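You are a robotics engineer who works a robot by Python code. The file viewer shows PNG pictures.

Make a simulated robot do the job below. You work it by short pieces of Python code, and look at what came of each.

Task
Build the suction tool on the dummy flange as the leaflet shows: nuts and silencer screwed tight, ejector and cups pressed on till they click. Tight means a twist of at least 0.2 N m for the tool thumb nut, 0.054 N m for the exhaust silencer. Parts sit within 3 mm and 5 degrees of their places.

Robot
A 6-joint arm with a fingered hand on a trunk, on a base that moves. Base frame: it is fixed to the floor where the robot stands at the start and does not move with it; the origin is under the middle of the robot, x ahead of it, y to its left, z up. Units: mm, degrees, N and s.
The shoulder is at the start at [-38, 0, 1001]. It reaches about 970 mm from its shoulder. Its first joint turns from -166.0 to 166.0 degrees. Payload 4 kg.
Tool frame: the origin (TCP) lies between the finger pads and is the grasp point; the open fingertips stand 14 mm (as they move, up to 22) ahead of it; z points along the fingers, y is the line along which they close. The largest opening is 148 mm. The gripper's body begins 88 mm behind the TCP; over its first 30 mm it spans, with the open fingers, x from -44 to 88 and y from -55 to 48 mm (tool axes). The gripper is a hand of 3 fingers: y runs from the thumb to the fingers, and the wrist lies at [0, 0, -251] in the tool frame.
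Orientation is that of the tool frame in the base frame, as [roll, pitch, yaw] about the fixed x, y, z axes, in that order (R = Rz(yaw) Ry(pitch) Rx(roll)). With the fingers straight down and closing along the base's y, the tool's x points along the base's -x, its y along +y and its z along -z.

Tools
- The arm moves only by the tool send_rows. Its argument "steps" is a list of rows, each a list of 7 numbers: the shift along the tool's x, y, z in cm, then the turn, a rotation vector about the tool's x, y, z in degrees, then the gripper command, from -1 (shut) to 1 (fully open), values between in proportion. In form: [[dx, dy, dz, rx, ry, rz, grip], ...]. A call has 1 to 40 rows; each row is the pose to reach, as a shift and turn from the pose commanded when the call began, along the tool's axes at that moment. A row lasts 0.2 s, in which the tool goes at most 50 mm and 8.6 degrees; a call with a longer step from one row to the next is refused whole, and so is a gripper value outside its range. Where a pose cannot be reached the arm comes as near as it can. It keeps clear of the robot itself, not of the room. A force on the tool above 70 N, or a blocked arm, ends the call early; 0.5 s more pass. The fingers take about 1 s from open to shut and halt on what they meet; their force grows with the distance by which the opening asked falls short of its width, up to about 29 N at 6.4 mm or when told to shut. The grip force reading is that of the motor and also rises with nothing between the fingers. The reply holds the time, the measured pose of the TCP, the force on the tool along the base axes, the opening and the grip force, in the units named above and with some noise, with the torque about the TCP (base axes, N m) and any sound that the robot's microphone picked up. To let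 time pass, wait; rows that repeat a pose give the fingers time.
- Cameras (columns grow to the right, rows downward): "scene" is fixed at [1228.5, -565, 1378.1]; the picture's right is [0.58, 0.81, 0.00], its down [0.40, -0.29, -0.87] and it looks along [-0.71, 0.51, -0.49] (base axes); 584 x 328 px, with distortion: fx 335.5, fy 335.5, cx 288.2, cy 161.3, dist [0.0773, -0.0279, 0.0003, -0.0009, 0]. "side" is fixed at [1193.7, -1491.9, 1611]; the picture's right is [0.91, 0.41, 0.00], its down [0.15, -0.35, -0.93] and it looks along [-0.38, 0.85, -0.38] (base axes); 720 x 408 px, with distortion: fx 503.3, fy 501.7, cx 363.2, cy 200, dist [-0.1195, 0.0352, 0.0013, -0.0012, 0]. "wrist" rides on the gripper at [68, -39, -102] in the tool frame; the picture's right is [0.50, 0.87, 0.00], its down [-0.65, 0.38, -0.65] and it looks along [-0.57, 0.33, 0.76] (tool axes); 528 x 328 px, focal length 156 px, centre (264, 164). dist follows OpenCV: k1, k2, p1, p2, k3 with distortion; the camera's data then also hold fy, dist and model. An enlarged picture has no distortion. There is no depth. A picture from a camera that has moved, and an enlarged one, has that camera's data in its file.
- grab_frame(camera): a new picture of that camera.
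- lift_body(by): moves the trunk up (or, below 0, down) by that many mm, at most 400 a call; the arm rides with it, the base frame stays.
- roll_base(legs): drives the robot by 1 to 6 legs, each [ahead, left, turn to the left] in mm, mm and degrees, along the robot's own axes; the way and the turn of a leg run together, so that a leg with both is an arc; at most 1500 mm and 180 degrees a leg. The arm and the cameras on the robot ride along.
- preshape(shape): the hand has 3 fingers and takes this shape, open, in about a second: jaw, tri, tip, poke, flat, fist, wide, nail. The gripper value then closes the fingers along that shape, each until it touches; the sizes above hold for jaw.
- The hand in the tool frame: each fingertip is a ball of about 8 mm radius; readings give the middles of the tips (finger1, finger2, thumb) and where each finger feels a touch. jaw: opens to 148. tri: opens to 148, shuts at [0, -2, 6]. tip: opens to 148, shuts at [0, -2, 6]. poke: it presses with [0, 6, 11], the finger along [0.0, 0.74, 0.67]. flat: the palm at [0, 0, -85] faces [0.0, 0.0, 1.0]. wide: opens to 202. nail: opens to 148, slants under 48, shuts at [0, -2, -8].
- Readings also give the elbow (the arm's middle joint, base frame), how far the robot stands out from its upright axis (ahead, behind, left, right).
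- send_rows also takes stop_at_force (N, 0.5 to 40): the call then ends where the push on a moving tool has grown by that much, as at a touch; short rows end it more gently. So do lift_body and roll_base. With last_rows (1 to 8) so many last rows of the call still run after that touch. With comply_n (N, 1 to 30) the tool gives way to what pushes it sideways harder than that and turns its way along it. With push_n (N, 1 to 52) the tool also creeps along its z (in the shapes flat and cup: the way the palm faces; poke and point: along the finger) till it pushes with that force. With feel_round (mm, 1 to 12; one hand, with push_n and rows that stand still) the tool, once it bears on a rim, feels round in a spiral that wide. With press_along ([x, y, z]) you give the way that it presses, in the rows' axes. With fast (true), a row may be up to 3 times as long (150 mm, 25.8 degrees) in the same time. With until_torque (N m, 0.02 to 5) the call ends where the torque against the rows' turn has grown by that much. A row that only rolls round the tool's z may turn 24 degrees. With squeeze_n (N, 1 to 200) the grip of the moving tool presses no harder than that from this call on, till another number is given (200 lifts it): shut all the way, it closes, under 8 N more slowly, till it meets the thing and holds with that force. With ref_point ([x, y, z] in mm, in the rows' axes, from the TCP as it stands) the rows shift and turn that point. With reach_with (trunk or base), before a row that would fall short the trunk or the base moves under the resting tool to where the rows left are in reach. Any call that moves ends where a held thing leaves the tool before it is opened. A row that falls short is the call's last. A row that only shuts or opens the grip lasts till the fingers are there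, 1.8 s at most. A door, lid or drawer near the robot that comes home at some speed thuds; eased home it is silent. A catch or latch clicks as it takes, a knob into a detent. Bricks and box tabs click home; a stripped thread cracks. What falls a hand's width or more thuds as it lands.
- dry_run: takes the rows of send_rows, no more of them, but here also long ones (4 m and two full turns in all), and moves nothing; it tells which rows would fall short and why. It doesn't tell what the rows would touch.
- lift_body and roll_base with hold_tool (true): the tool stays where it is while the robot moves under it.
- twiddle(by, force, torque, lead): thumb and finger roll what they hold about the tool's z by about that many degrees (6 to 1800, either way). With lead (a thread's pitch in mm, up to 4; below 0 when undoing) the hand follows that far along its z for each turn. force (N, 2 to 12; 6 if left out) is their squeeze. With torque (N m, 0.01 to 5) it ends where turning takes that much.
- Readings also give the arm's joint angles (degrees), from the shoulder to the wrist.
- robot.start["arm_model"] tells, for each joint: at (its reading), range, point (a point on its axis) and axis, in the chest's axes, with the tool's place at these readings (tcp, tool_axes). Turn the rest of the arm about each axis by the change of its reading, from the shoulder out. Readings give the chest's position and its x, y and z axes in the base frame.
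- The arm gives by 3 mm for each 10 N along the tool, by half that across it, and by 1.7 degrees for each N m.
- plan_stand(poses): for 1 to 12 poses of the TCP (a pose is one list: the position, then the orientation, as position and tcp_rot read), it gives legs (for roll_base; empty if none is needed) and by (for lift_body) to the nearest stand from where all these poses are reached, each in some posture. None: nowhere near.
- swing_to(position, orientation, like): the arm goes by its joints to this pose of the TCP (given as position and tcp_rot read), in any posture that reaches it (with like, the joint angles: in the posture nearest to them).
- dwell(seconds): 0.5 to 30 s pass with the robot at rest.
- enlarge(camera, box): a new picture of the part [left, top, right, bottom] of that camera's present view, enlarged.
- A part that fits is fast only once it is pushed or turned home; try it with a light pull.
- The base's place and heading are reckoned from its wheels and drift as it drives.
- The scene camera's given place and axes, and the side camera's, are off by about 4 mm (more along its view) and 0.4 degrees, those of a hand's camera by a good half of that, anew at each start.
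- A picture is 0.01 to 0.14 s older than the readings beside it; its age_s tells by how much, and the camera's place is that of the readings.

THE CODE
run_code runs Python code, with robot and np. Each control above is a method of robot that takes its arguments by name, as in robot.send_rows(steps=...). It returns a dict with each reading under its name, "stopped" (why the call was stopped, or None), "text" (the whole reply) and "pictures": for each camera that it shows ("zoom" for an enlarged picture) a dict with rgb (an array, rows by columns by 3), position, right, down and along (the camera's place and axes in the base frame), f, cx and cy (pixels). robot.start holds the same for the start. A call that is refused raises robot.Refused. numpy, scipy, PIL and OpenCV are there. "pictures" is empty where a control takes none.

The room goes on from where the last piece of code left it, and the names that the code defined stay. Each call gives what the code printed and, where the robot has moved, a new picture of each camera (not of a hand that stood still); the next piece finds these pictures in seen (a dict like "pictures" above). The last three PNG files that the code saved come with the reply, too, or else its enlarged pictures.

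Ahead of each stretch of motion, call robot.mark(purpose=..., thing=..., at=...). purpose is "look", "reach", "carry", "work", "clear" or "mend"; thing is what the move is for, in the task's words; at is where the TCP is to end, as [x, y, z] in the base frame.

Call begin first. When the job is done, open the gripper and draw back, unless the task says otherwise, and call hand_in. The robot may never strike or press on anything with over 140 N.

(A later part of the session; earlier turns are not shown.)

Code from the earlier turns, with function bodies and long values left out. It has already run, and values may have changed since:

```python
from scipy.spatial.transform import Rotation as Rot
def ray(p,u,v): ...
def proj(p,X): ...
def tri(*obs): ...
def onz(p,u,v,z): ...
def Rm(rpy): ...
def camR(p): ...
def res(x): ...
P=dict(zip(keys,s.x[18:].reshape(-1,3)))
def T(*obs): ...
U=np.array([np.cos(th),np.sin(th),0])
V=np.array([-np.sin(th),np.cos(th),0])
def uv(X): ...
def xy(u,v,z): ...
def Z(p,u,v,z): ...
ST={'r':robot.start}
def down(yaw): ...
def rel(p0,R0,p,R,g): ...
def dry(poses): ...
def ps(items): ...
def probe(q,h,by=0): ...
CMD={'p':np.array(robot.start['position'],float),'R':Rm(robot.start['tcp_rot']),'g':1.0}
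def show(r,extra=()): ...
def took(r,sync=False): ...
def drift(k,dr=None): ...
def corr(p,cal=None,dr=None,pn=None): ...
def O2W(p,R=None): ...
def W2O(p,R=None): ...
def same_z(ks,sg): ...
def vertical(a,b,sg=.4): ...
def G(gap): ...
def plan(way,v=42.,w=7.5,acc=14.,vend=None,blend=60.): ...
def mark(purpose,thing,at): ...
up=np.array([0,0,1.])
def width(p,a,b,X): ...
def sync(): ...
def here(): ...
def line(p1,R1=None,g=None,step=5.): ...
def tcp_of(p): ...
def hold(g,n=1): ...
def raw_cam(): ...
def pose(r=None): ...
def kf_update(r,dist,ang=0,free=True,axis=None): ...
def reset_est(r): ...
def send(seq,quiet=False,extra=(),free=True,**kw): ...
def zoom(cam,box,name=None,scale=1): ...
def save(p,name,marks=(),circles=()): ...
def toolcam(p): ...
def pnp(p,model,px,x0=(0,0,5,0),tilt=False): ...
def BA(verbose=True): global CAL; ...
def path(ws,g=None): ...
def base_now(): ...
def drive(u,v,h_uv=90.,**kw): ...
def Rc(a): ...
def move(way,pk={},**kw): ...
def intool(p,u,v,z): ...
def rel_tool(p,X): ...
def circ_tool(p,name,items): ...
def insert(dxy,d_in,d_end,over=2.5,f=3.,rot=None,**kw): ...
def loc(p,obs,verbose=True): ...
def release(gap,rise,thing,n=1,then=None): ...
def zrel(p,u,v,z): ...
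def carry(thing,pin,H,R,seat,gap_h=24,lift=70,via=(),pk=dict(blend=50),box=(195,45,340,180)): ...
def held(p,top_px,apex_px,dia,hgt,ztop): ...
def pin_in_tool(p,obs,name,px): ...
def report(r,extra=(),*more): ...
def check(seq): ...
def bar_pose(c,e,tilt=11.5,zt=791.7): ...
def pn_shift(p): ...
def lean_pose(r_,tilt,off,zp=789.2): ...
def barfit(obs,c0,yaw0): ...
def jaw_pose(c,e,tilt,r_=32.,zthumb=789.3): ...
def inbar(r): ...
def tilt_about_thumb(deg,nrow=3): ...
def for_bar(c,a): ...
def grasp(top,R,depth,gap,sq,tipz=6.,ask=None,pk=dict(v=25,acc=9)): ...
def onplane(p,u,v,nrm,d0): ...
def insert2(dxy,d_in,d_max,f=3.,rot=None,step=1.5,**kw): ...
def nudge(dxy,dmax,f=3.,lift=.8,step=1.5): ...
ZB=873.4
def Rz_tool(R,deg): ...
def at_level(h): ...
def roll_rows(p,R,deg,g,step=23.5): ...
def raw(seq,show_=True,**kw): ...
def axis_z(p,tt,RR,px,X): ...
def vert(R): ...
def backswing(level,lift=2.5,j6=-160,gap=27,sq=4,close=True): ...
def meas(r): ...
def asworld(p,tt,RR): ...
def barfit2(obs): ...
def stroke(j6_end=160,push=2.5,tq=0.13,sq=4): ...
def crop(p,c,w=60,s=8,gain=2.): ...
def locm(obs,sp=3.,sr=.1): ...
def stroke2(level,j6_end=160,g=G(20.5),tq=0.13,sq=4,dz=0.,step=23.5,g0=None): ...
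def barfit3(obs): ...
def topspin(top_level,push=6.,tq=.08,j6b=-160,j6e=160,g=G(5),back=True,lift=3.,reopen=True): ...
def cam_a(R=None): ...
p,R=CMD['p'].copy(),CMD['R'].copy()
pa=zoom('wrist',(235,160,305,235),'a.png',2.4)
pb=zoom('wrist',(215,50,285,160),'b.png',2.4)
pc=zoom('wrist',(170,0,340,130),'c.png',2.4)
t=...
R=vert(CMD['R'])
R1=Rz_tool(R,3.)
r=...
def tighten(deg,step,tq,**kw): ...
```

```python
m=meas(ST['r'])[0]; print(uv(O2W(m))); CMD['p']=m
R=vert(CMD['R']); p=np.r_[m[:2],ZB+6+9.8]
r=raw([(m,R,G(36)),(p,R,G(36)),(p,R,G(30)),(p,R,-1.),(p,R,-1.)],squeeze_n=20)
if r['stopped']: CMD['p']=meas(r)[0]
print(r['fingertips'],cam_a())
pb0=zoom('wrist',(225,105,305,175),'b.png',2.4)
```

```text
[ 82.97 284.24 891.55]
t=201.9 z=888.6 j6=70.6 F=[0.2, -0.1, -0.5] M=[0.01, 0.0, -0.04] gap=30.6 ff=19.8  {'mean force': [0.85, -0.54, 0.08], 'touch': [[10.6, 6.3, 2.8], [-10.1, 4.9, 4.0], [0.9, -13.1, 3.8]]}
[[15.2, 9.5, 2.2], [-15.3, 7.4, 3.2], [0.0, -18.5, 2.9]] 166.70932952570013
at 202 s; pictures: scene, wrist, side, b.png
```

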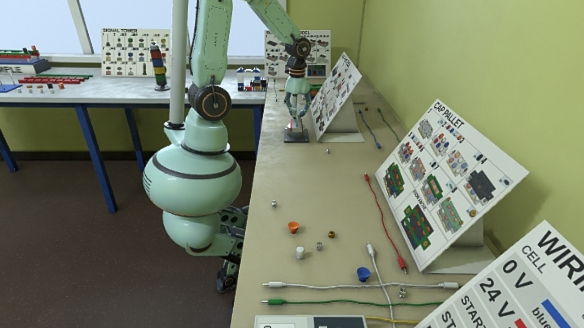

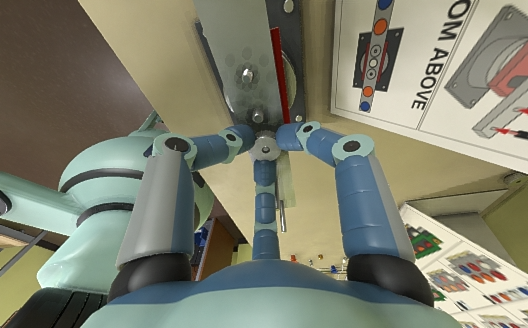

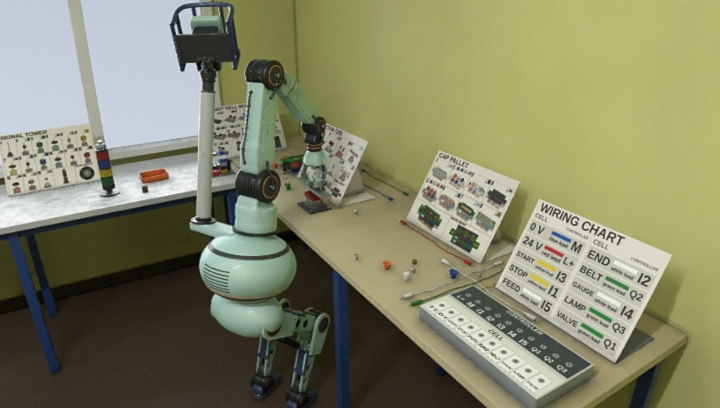

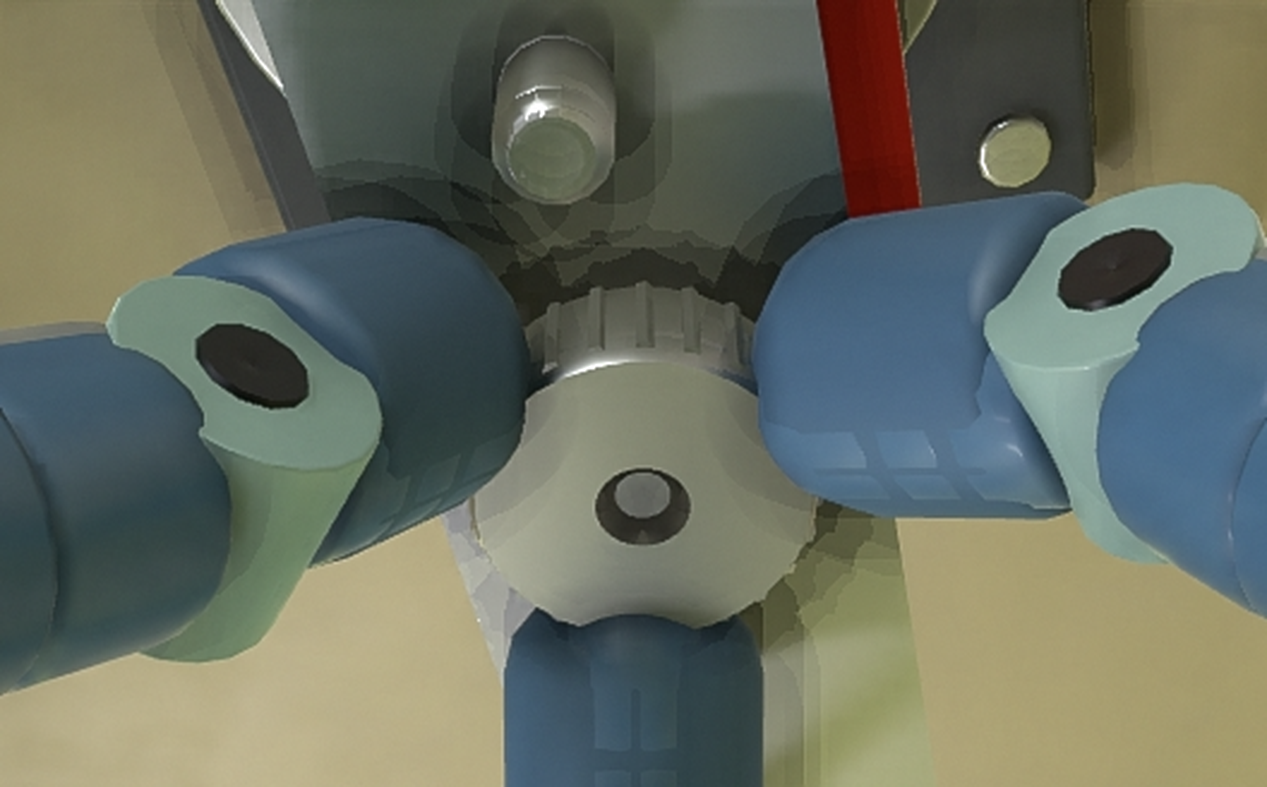

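```python
r=tighten(24,1.2,.27)
print(r['text'].split('stops so far')[1])
pb1=zoom('wrist',(225,105,305,175),'b.png',2.4)
```

```text
t=206.2 z=888.6 j6=94.6 F=[2.6, -1.3, 0.5] M=[-0.02, -0.05, 0.12] gap=30.4 ff=19.8  {'touch': [[10.7, 6.1, 2.4], [-11.8, 4.8, 3.2], [-0.3, -12.8, 3.0]]}
[[15.2, 9.5, 2.2], [-15.3, 7.4, 3.2], [0.0, -18.5, 2.9]] 142.70932952570013
: 1
at 206 s; pictures: scene, wrist, side, b.png
```

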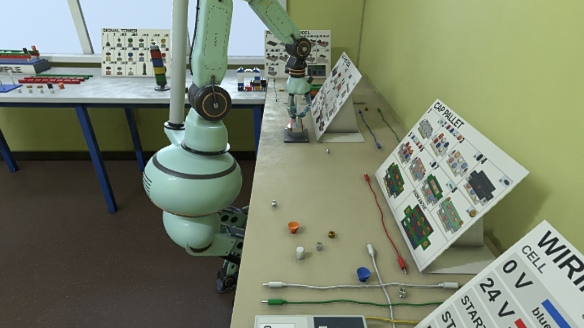

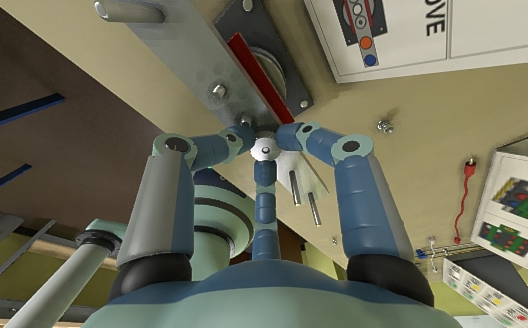

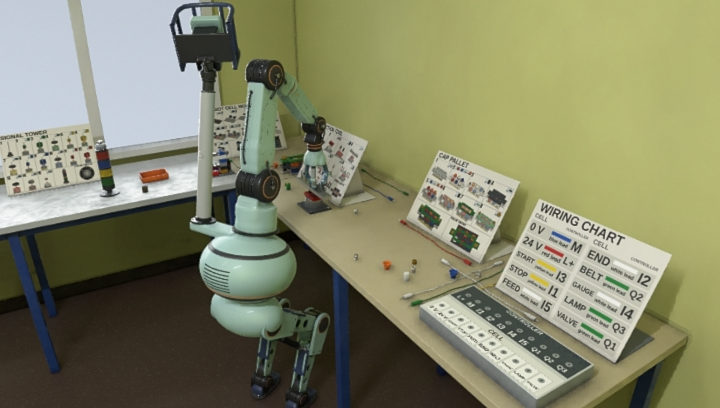

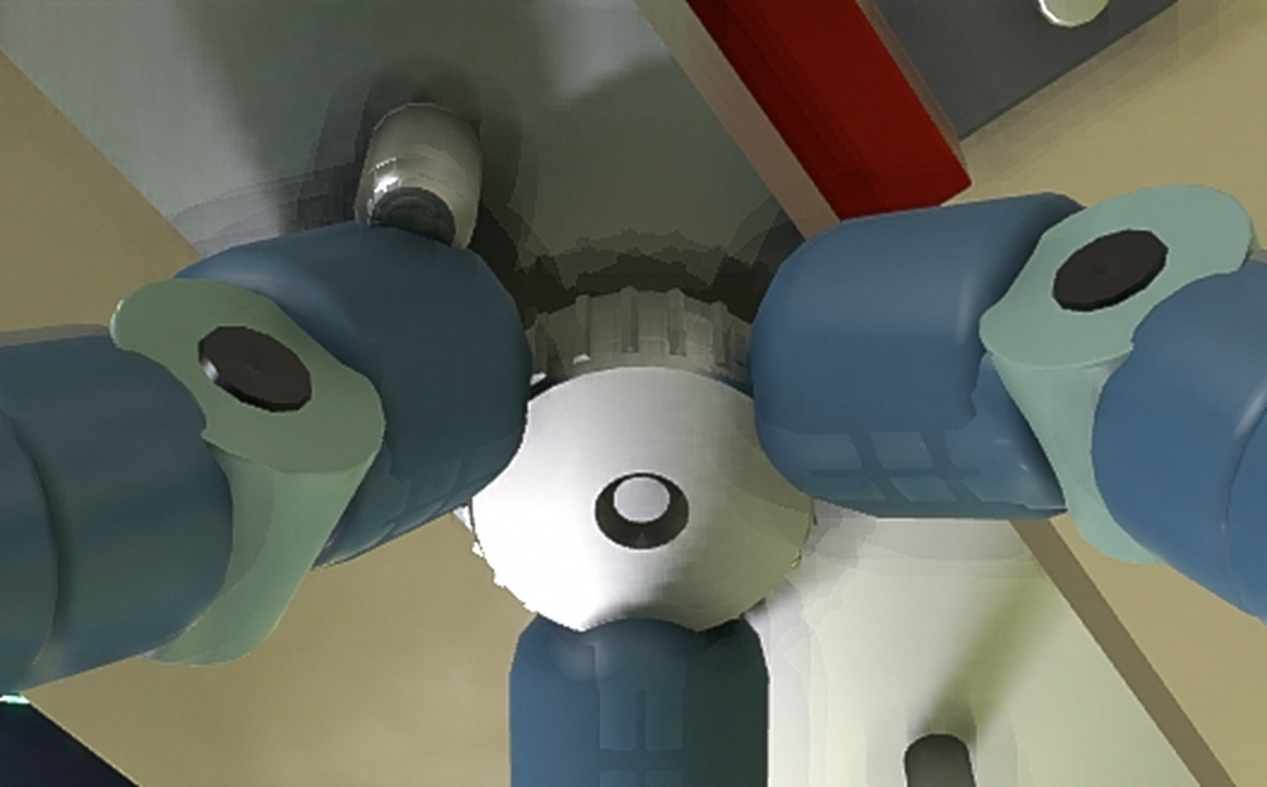

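```python
def regrip(deg,gap=34,sq=20):
    p,R=CMD['p'].copy(),CMD['R'].copy()
    r=raw([(p,R,G(gap)),(p,Rz_tool(R,-deg*.5),G(gap)),(p,Rz_tool(R,-deg),G(gap)),(p,Rz_tool(R,-deg),-1.),(p,Rz_tool(R,-deg),-1.)],squeeze_n=sq)
    if r['stopped']: CMD['p']=meas(r)[0]
    return r
r=regrip(23.5)
pb0=zoom('wrist',(225,105,305,175),'a.png',2.4)
if not r['stopped']:
    r=tighten(24,1.5,.27)
    pb1=zoom('wrist',(225,105,305,175),'b.png',2.4)
```

```text
t=208.1 z=889.3 j6=71.7 F=[-0.3, -2.7, 0.4] M=[0.0, -0.01, -0.03] gap=22.9 ff=15.0  {'mean force': [-0.38, -1.02, 0.14], 'touch': [[12.3, 7.5, 4.7], [-10.5, 5.9, 6.4], [0.6, -12.3, 5.8]]}
t=211.6 z=888.1 j6=95.0 F=[-1.4, -3.2, -0.6] M=[0.0, 0.04, 0.14] gap=23.1 ff=19.9  {'touch': [[11.5, 6.7, 4.3], [-9.7, 5.2, 5.1], [-0.5, -12.9, 4.7]]}
[[15.6, 9.6, 4.6], [-15.4, 6.6, 5.0], [-0.1, -17.1, 5.3]] 142.20932952570016
at 212 s; pictures: scene, wrist, side, a.png, b.png
```

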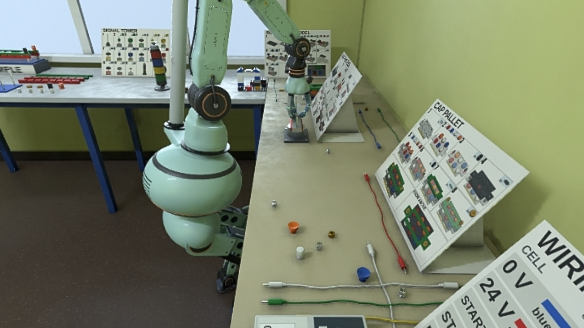

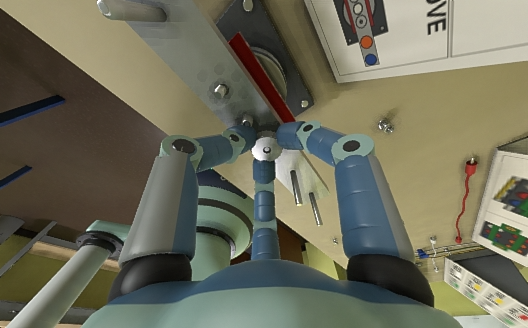

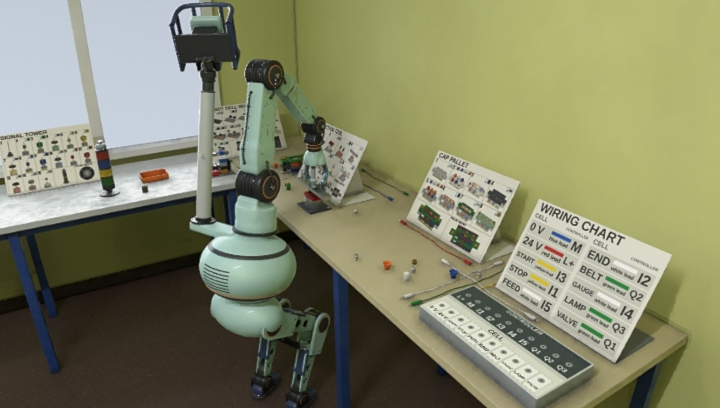

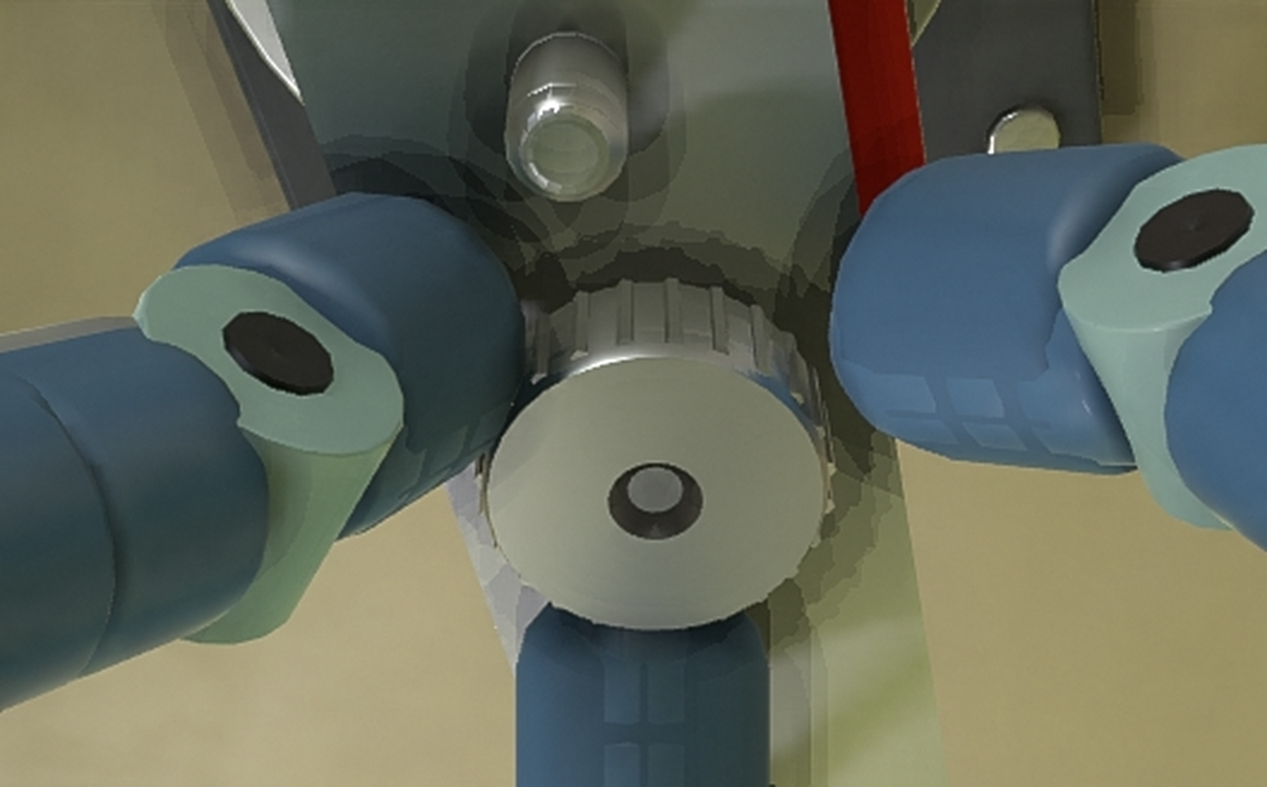

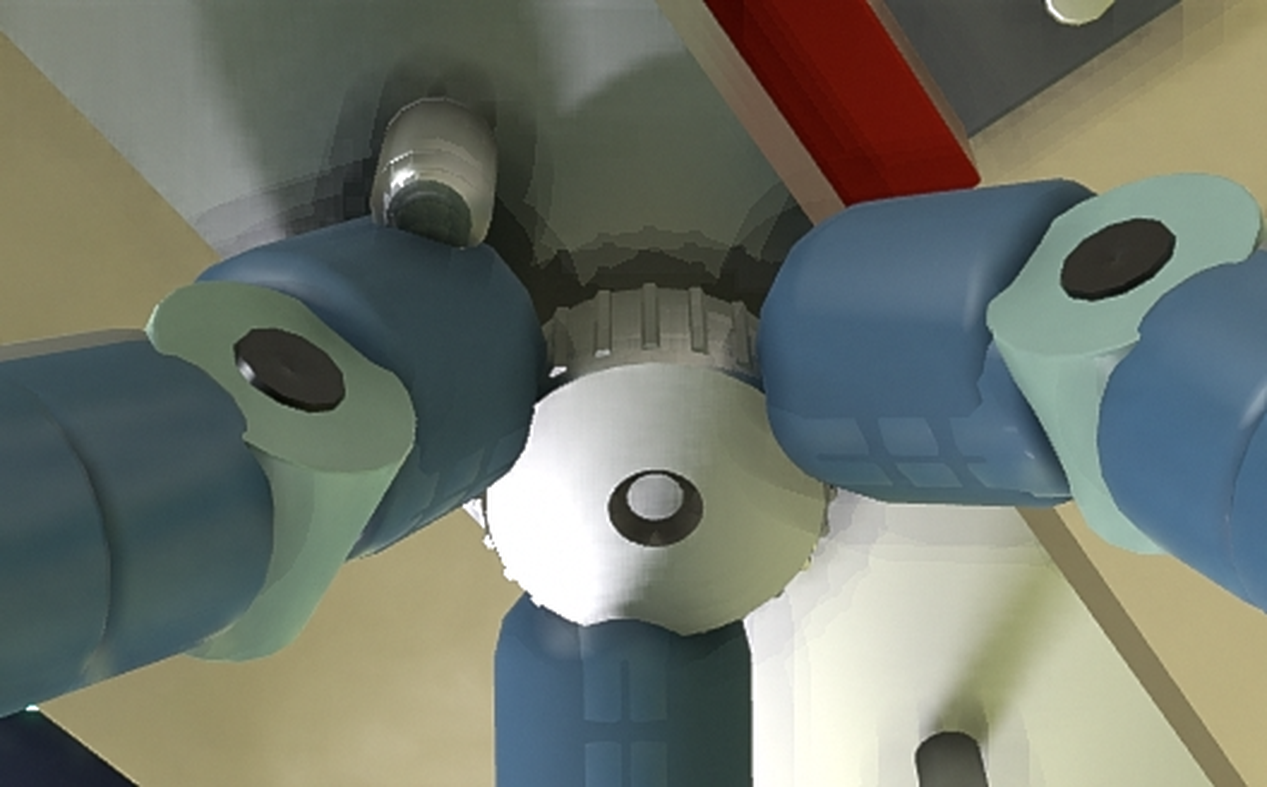

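```python
def regrip(deg,gap=31,sq=22):
    p,R=CMD['p'].copy(),CMD['R'].copy()
    r=raw([(p,R,G(gap)),(p,Rz_tool(R,-deg*.5),G(gap)),(p,Rz_tool(R,-deg),G(gap)),(p,Rz_tool(R,-deg),-1.),(p,Rz_tool(R,-deg),-1.)],squeeze_n=sq)
    if r['stopped']: CMD['p']=meas(r)[0]
    return r
for k in range(2):
    r=regrip(167.2-cam_a())
    if r['stopped']: break
    pb0=zoom('wrist',(225,105,305,175),'a.png',2.4)
    r=tighten(23.2,2.9,.26)
    pb1=zoom('wrist',(225,105,305,175),'b.png',2.4)
    if r['stopped']: break
```

```text
t=214.4 z=887.9 j6=70.8 F=[-2.0, -2.7, -0.1] M=[0.0, 0.01, -0.02] gap=23.3 ff=22.0  {'mean force': [-1.08, -1.89, -0.09], 'touch': [[11.2, 6.9, 4.6], [-9.7, 5.0, 4.1], [-0.3, -11.9, 4.3]]}
t=217.5 z=887.7 j6=93.0 F=[-2.2, -2.7, -0.1] M=[-0.01, -0.01, 0.24] gap=23.4 ff=22.0  {'touch': [[11.9, 7.2, 4.4], [-10.7, 4.4, 5.6], [0.5, -12.3, 5.2]]}
[[16.3, 10.6, 4.1], [-14.0, 6.8, 5.3], [-0.1, -17.1, 5.3]] 144.0
t=220.1 z=889.2 j6=70.4 F=[-1.5, -0.1, 0.5] M=[0.01, -0.03, 0.03] gap=21.6 ff=16.0  {'mean force': [-1.16, -0.7, 0.21], 'touch': [[11.2, 5.8, 5.1], [-11.3, 6.0, 4.7], [0.2, -12.1, 5.1]]}
t=222.3 z=889.0 j6=93.2 F=[0.0, -0.5, -0.1] M=[0.02, 0.03, 0.17] gap=21.2 ff=21.2  {'touch': [[12.0, 5.3, 4.9], [-10.6, 7.3, 5.3], [0.4, -12.4, 6.3]]}
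[[16.6, 7.1, 4.7], [-13.7, 10.3, 4.7], [-0.1, -17.1, 5.3]] 143.99999999999997
at 222 s; pictures: scene, wrist, side, a.png, b.png
```

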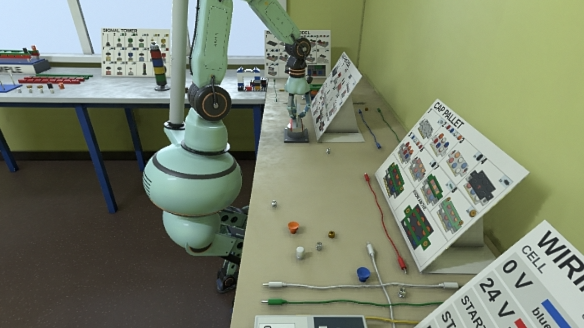

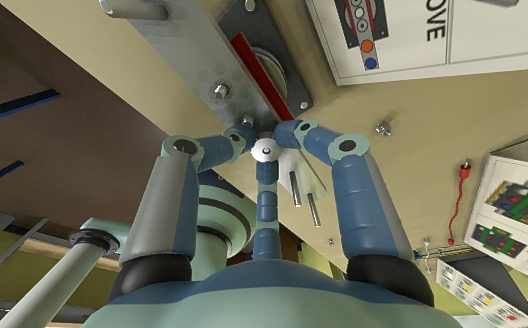

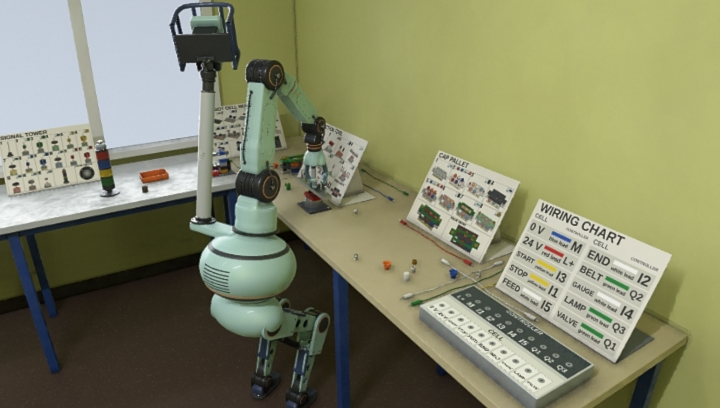

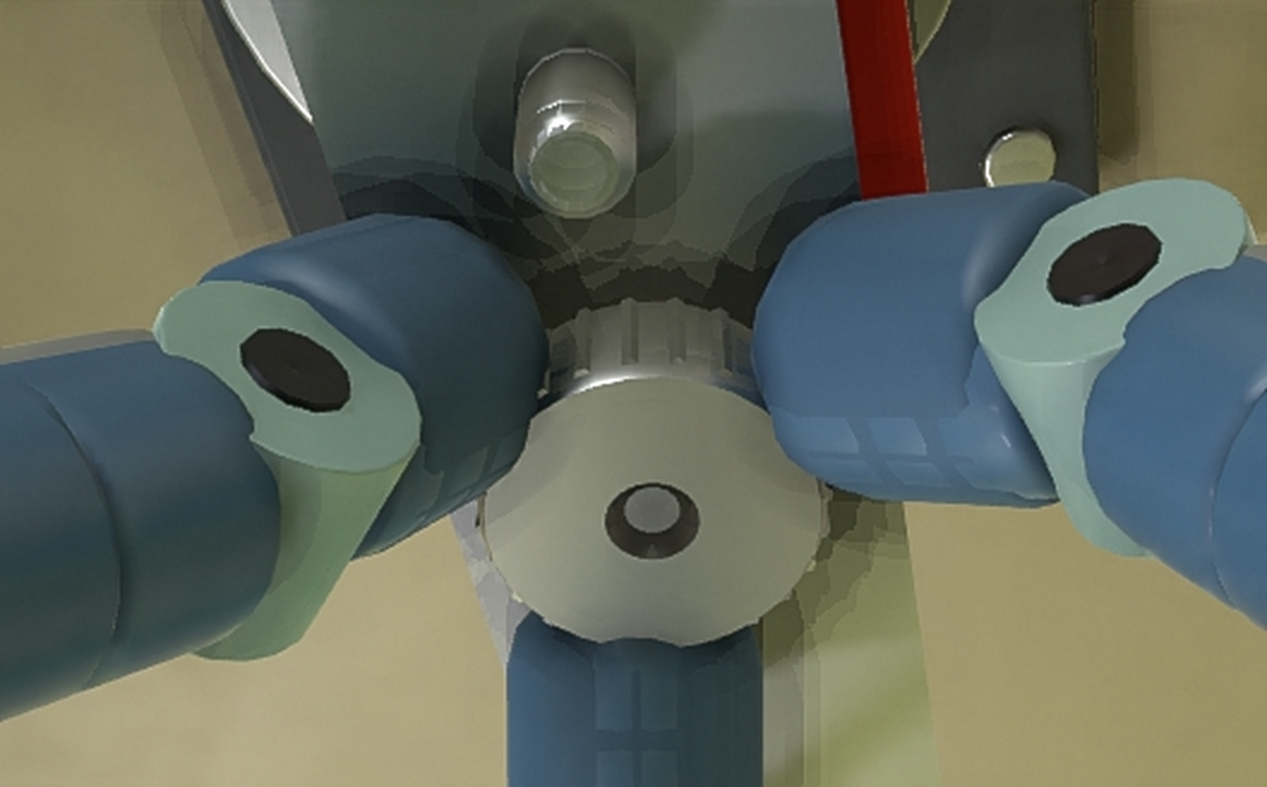

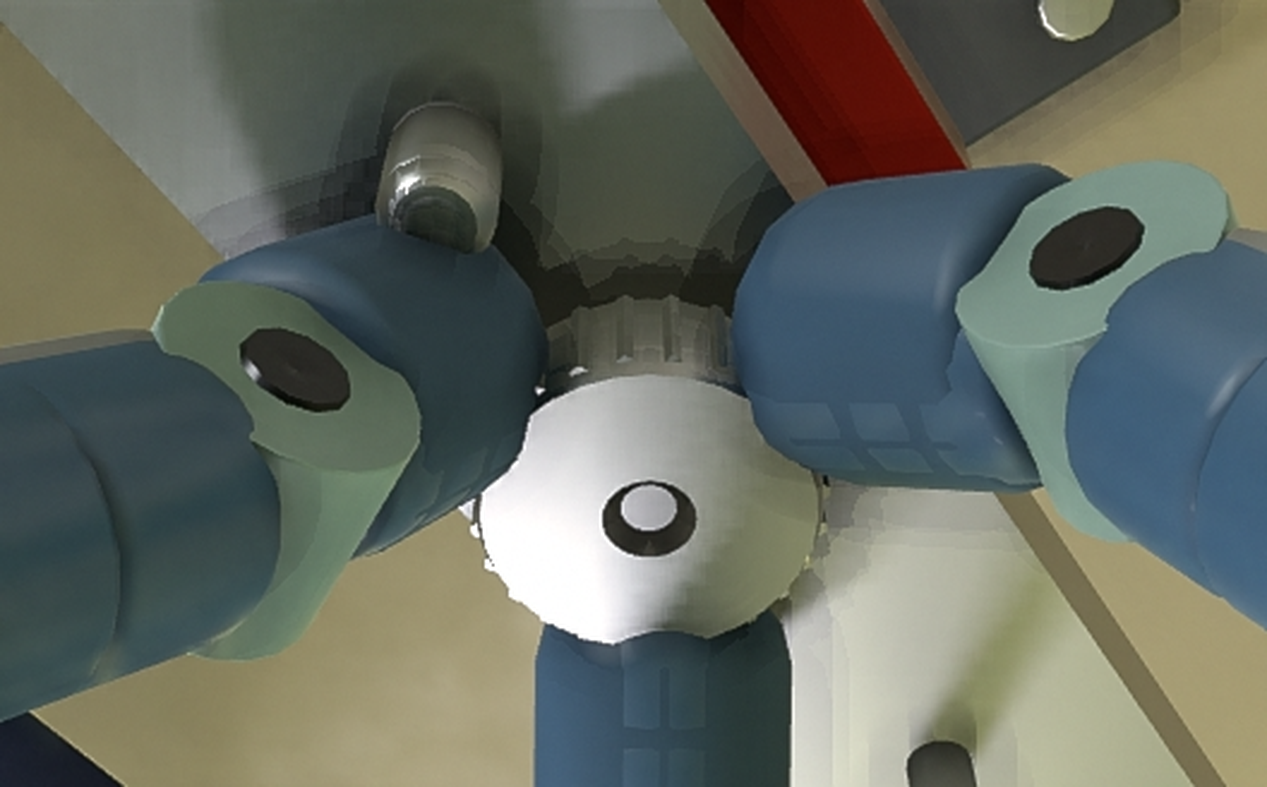

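```python
r=regrip(167.5-cam_a(),gap=31,sq=29)
print(r['fingertips'])
if not r['stopped']:
    pb0=zoom('wrist',(225,105,305,175),'a.png',2.4)
    r=tighten(22,2.,.27)
    pb1=zoom('wrist',(225,105,305,175),'b.png',2.4)
```

```text
t=224.8 z=888.3 j6=70.7 F=[-0.8, 1.6, -0.7] M=[0.02, 0.0, -0.03] gap=23.0 ff=29.3  {'mean force': [-0.16, 0.41, 0.7], 'touch': [[10.4, 6.1, 5.1], [-11.7, 6.3, 4.0], [-0.4, -13.0, 6.0]]}
[[13.6, 8.2, 4.9], [-14.6, 9.4, 4.9], [-0.1, -17.1, 5.3]]
t=228.1 z=888.6 j6=87.5 F=[-0.2, 0.2, 0.7] M=[0.02, -0.05, 0.33] gap=22.9 ff=28.5 stopped in row 10: the torque grew by the amount asked; the commanded pose is now the measured one {'touch': [[12.1, 6.0, 6.2], [-11.0, 4.5, 4.1], [-0.2, -11.4, 3.7]]}
[[16.6, 6.9, 4.6], [-14.8, 7.6, 3.6], [-0.8, -16.2, 4.4]] 150.59050185324506
at 228 s; pictures: scene, wrist, side, a.png, b.png
```

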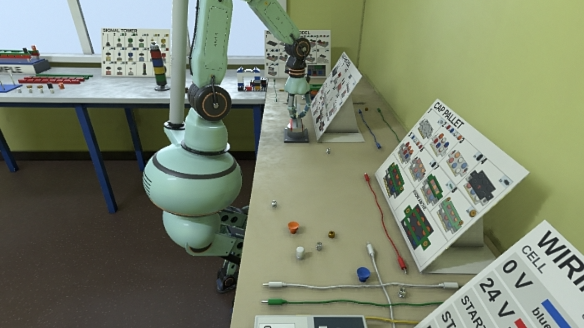

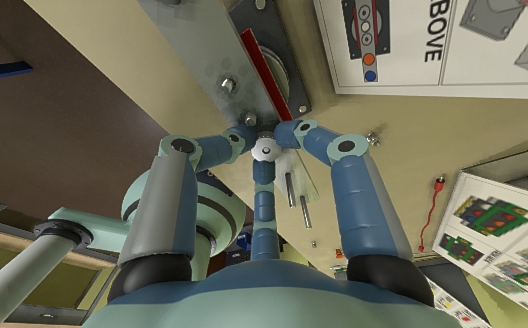

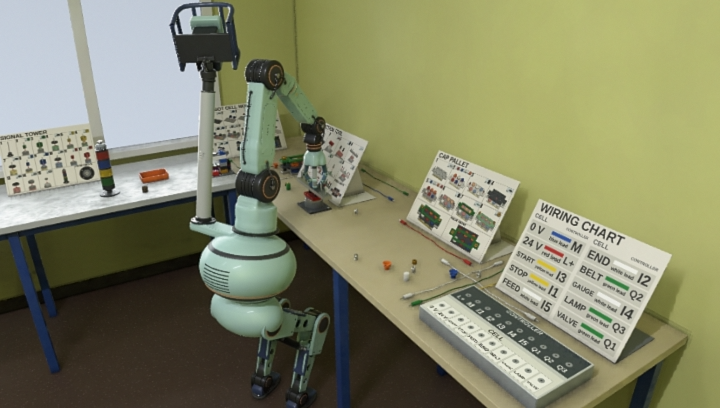

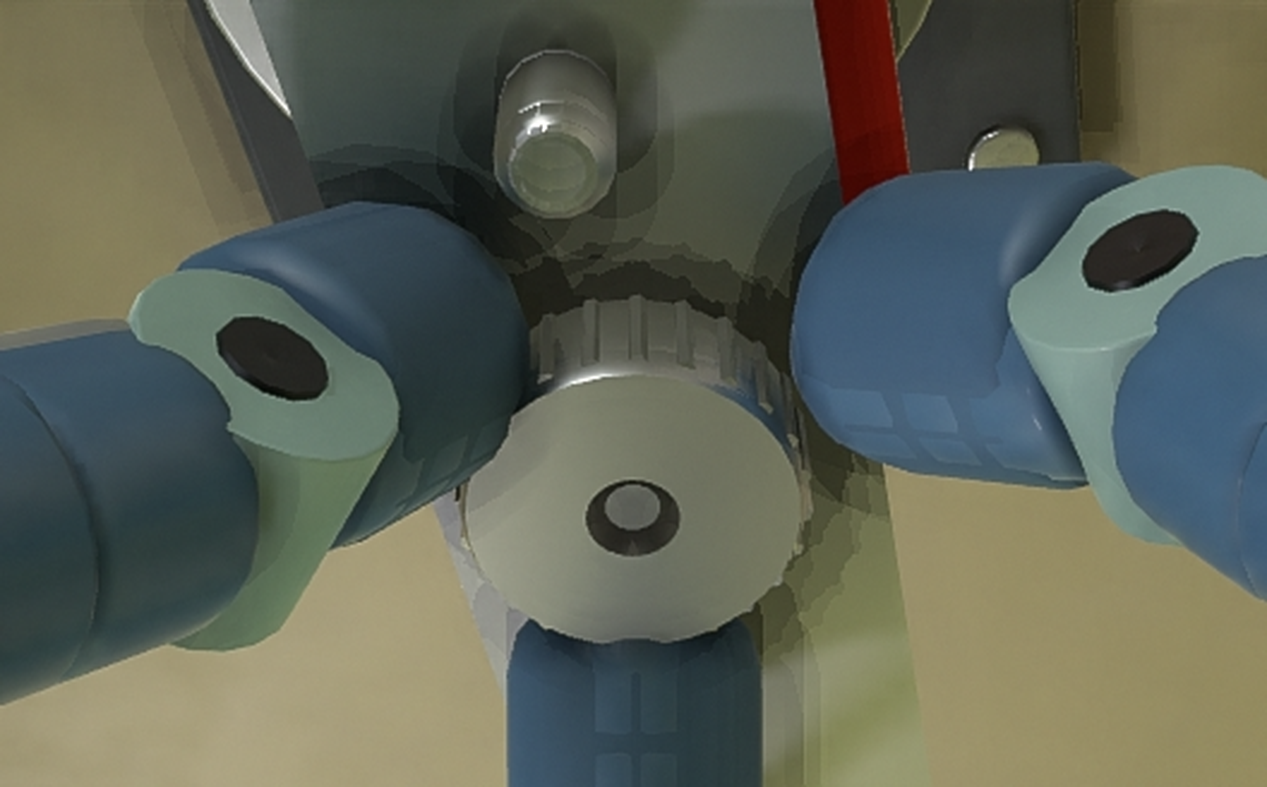

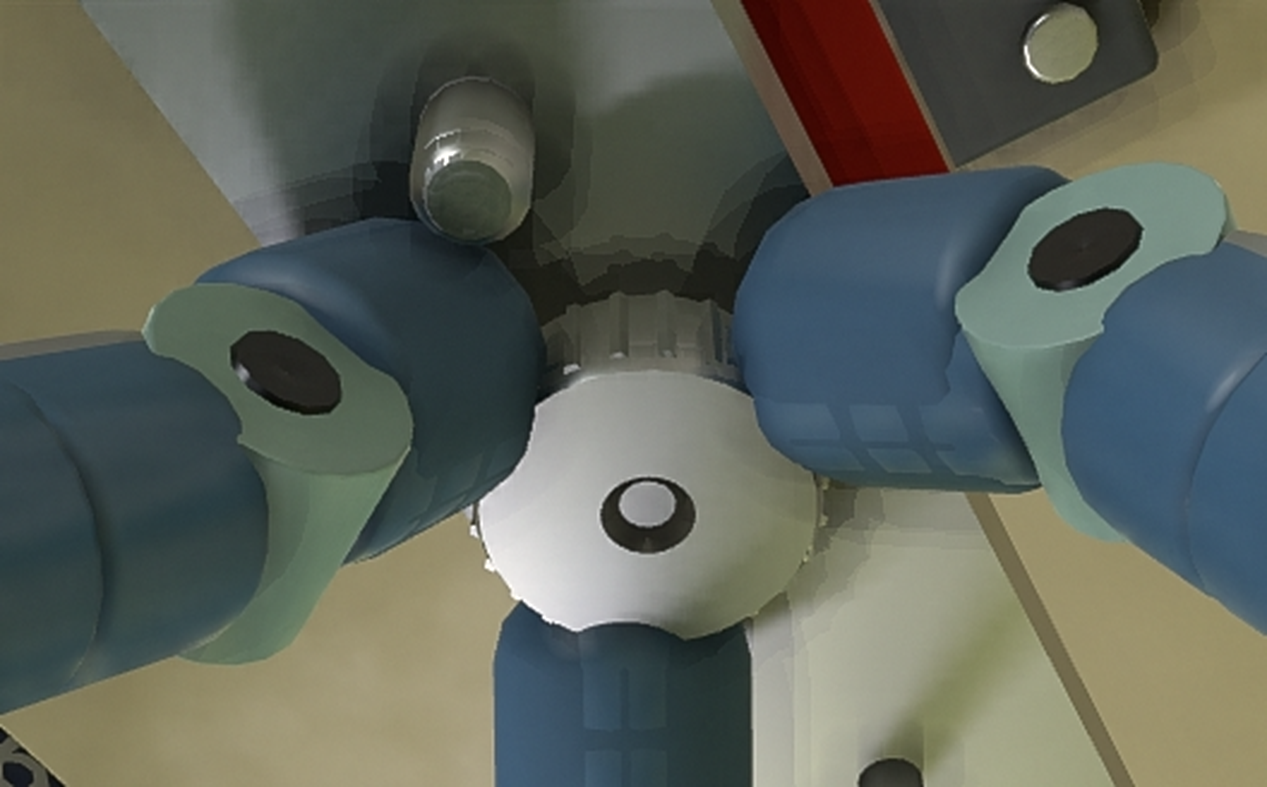

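```python
reset_est(ST['r']); CMD['g']=G(24)
def leanR(a,deg,toward):
    d=U*np.cos(np.radians(toward))+V*np.sin(np.radians(toward)); d=np.r_[d[:2],0]
    return Rot.from_rotvec(np.radians(deg)*np.cross(up,d)).as_matrix()@Rc(a)
RB=leanR(214,12,222); print(uv(-RB[:,2]*100))
nB=P['nutB'].copy(); gB=np.r_[nB[:2],780.2+12.2]-RB[:,2]*6; hov=gB-RB[:,2]*75
p,R=here()
mark('clear','tool thumb nut',p+up*45)
seq=hold(G(33),1); CMD['g']=G(33)
seq+=plan([(p+up*55,R,G(33)),(xy(235,350,955),Rc(180),G(34)),(xy(280,600,925),leanR(208,9,222),G(36)),(hov,RB,G(36))],blend=40)
print(len(seq),check(seq))
full=plan([(p+up*55,R,G(33)),(xy(235,350,955),Rc(180),G(34)),(hov,RB,G(36)),(gB,RB,G(36))]); print(check(full))
```

```text
[-15.45 -13.91  97.81]
19 every row is in reach
every row is in reach
at 228 s; pictures: scene, wrist, side
```

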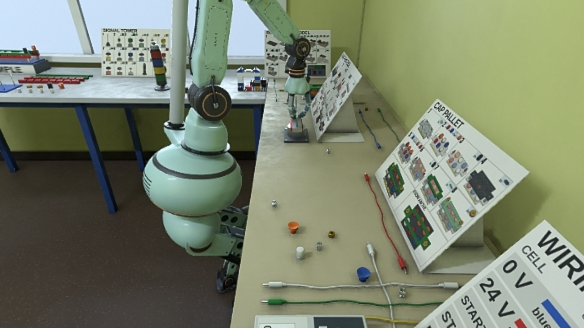

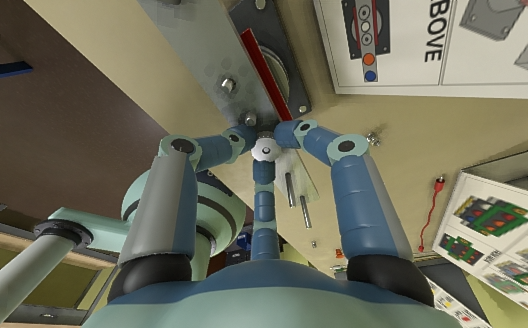

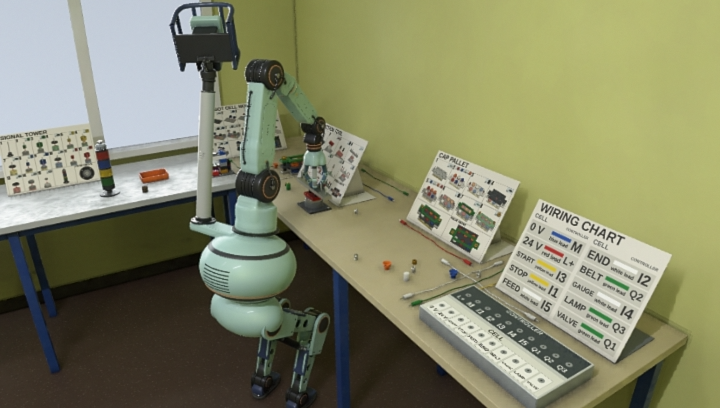

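```python
r=release(33,40,'tool thumb nut')
p,R=here(); mark('reach','tool thumb nut',gB)
r=move([(p+up*15+U*40,R,G(34)),(xy(255,350,950),Rc(185),G(34)),(xy(285,600,920),leanR(208,9,222),G(36)),(hov,RB,G(36))],pk=dict(blend=60),extra=('joint angles',))
pw=zoom('wrist',(150,20,380,230),'a.png',2.4)
ps=zoom('scene',(280,40,480,190),'b.png',2.2)
```

```text
t=230.1 uv=[ 82.79 284.13 928.03] rpy=[179.86   0.07  85.49] F=[0.8, -0.8, -0.7] M=[-0.03, -0.03, 0.01] gap=32.9 ff=0.1 inn [-0.11 -0.25  0.66] [ 0.02  0.03 -0.5 ] rows 5
t=234.2 uv=[314.98 692.65 871.86] rpy=[172.95   9.31 148.45] F=[-0.1, 0.4, -0.4] M=[0.01, 0.0, 0.04] gap=35.1 ff=0.1 inn [-0.33 -1.62  0.37] [-0.28  0.31 -0.4 ] rows 18
    joint angles : [33.4, 46.4, 0.0, 50.6, -2.3, 65.3, -6.6]
at 234 s; pictures: scene, wrist, side, a.png, b.png
```

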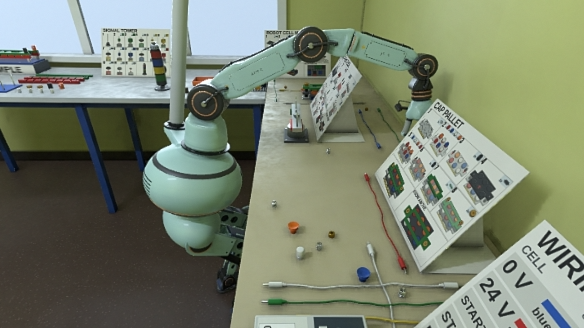

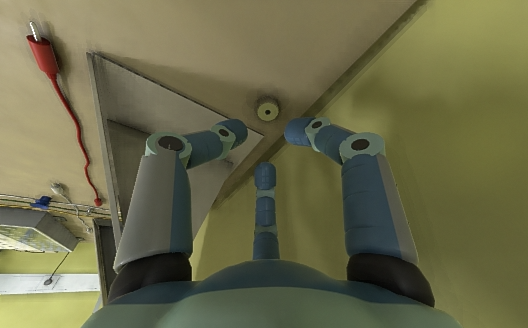

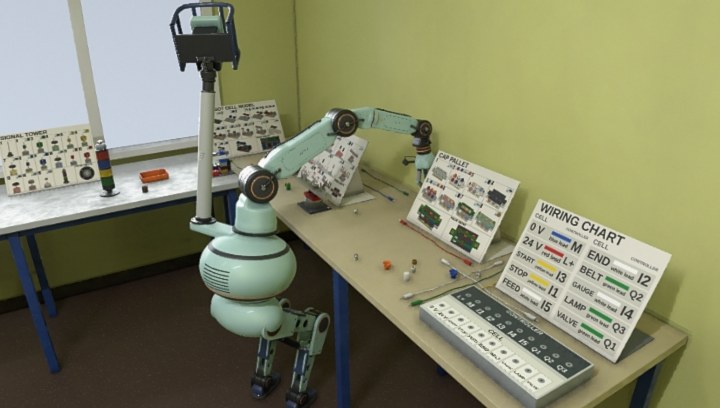

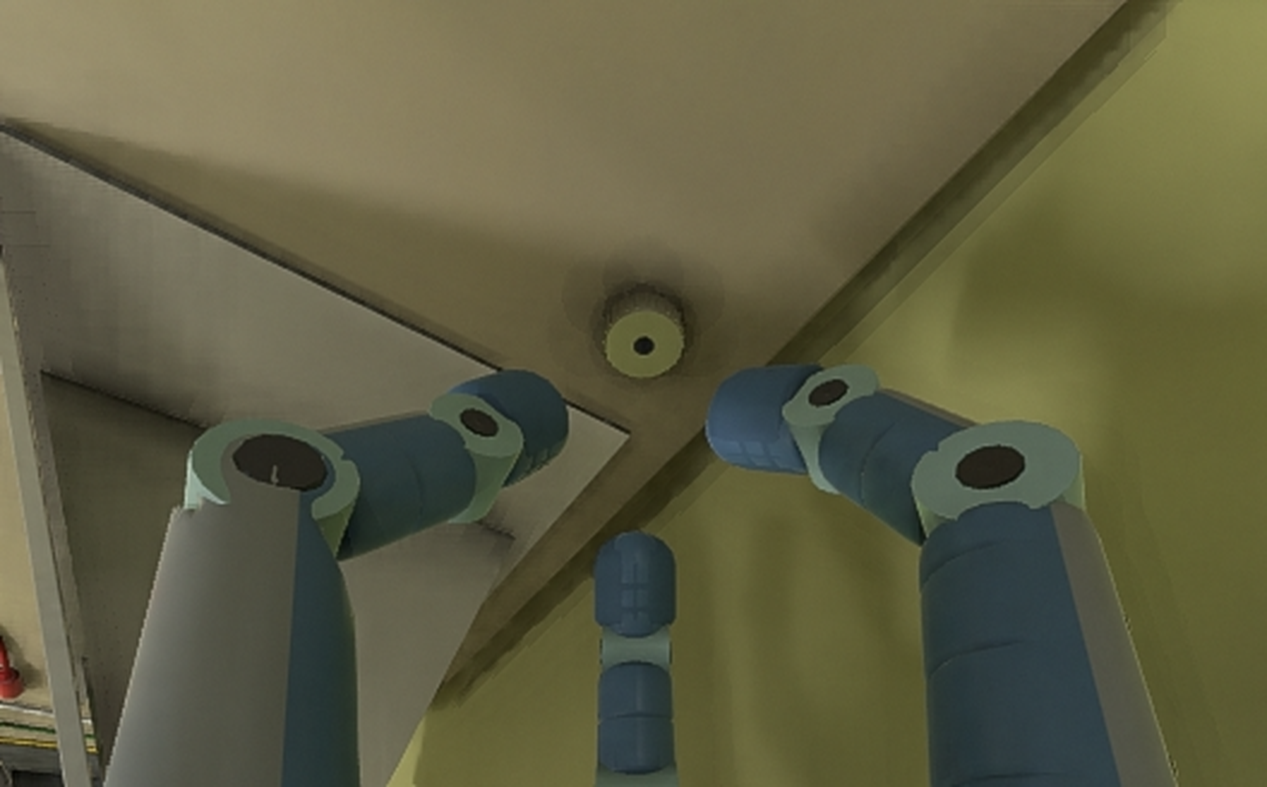

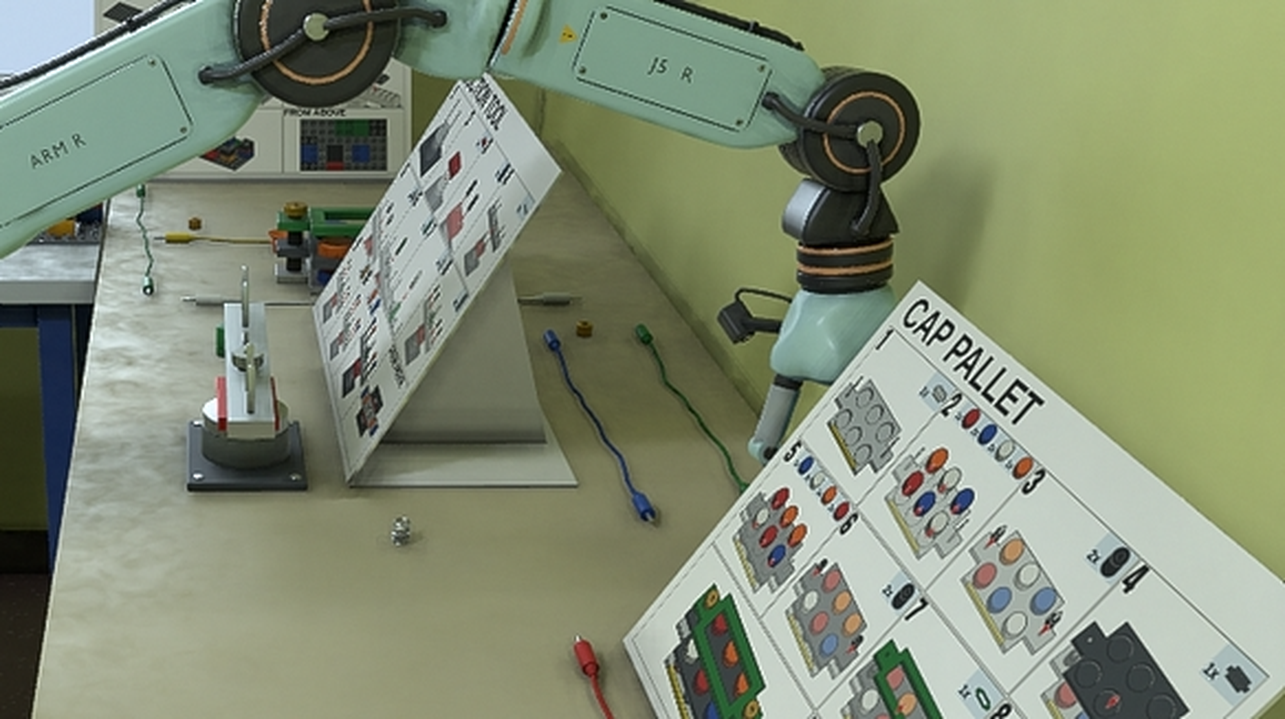

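```python
nb=zrel(pw,643.5,346,793.9); print(uv(nb),uv(P['nutB']))
print('plate corner',uv(zrel(pw,630,435,783)),uv(zrel(pw,0,125,783)),'edge',uv(zrel(pw,1128,0,780.2)),uv(zrel(pw,705,432,780.2)))
print('rim dia',np.linalg.norm(zrel(pw,605,345,793.9)-zrel(pw,684,345,793.9)))
```

```text
[326.41 706.24 793.9 ] [327.09 704.87 793.67]
plate corner [368.14 729.34 783.  ] [366.54 542.53 783.  ] edge [200.27 753.09 780.2 ] [352.88 755.23 780.2 ]
rim dia 25.025716377031195
at 234 s; pictures: none, as the robot has not moved
```

```python
cB=np.r_[nb[:2],780.2+12.2]; gB=cB-RB[:,2]*6
seq=plan([(gB-RB[:,2]*30,RB,G(36)),(gB-RB[:,2]*8,RB,G(34))],v=30)
r=send(seq)
r=send(line(gB,RB,G(33),step=3.),stop_at_force=3)
pw=zoom('wrist',(200,80,330,200),'a.png',2.4)
```

```text
t=235.4 uv=[324.75 704.61 805.6 ] rpy=[172.48   9.56 148.85] F=[-0.2, -0.8, -0.2] M=[-0.01, -0.01, -0.01] gap=34.7 ff=0.1 inn [ 1.4  -0.05 -1.17] [-0.02 -0.26  0.14] rows 5
t=236.4 uv=[326.07 705.67 798.29] rpy=[172.51   9.53 148.82] F=[0.2, 0.5, 0.5] M=[0.03, -0.03, -0.02] gap=34.4 ff=0.1 inn [ 2.07 -0.37  0.07] [-0.05 -0.26  0.1 ] rows 3
at 236 s; pictures: scene, wrist, side, a.png
```

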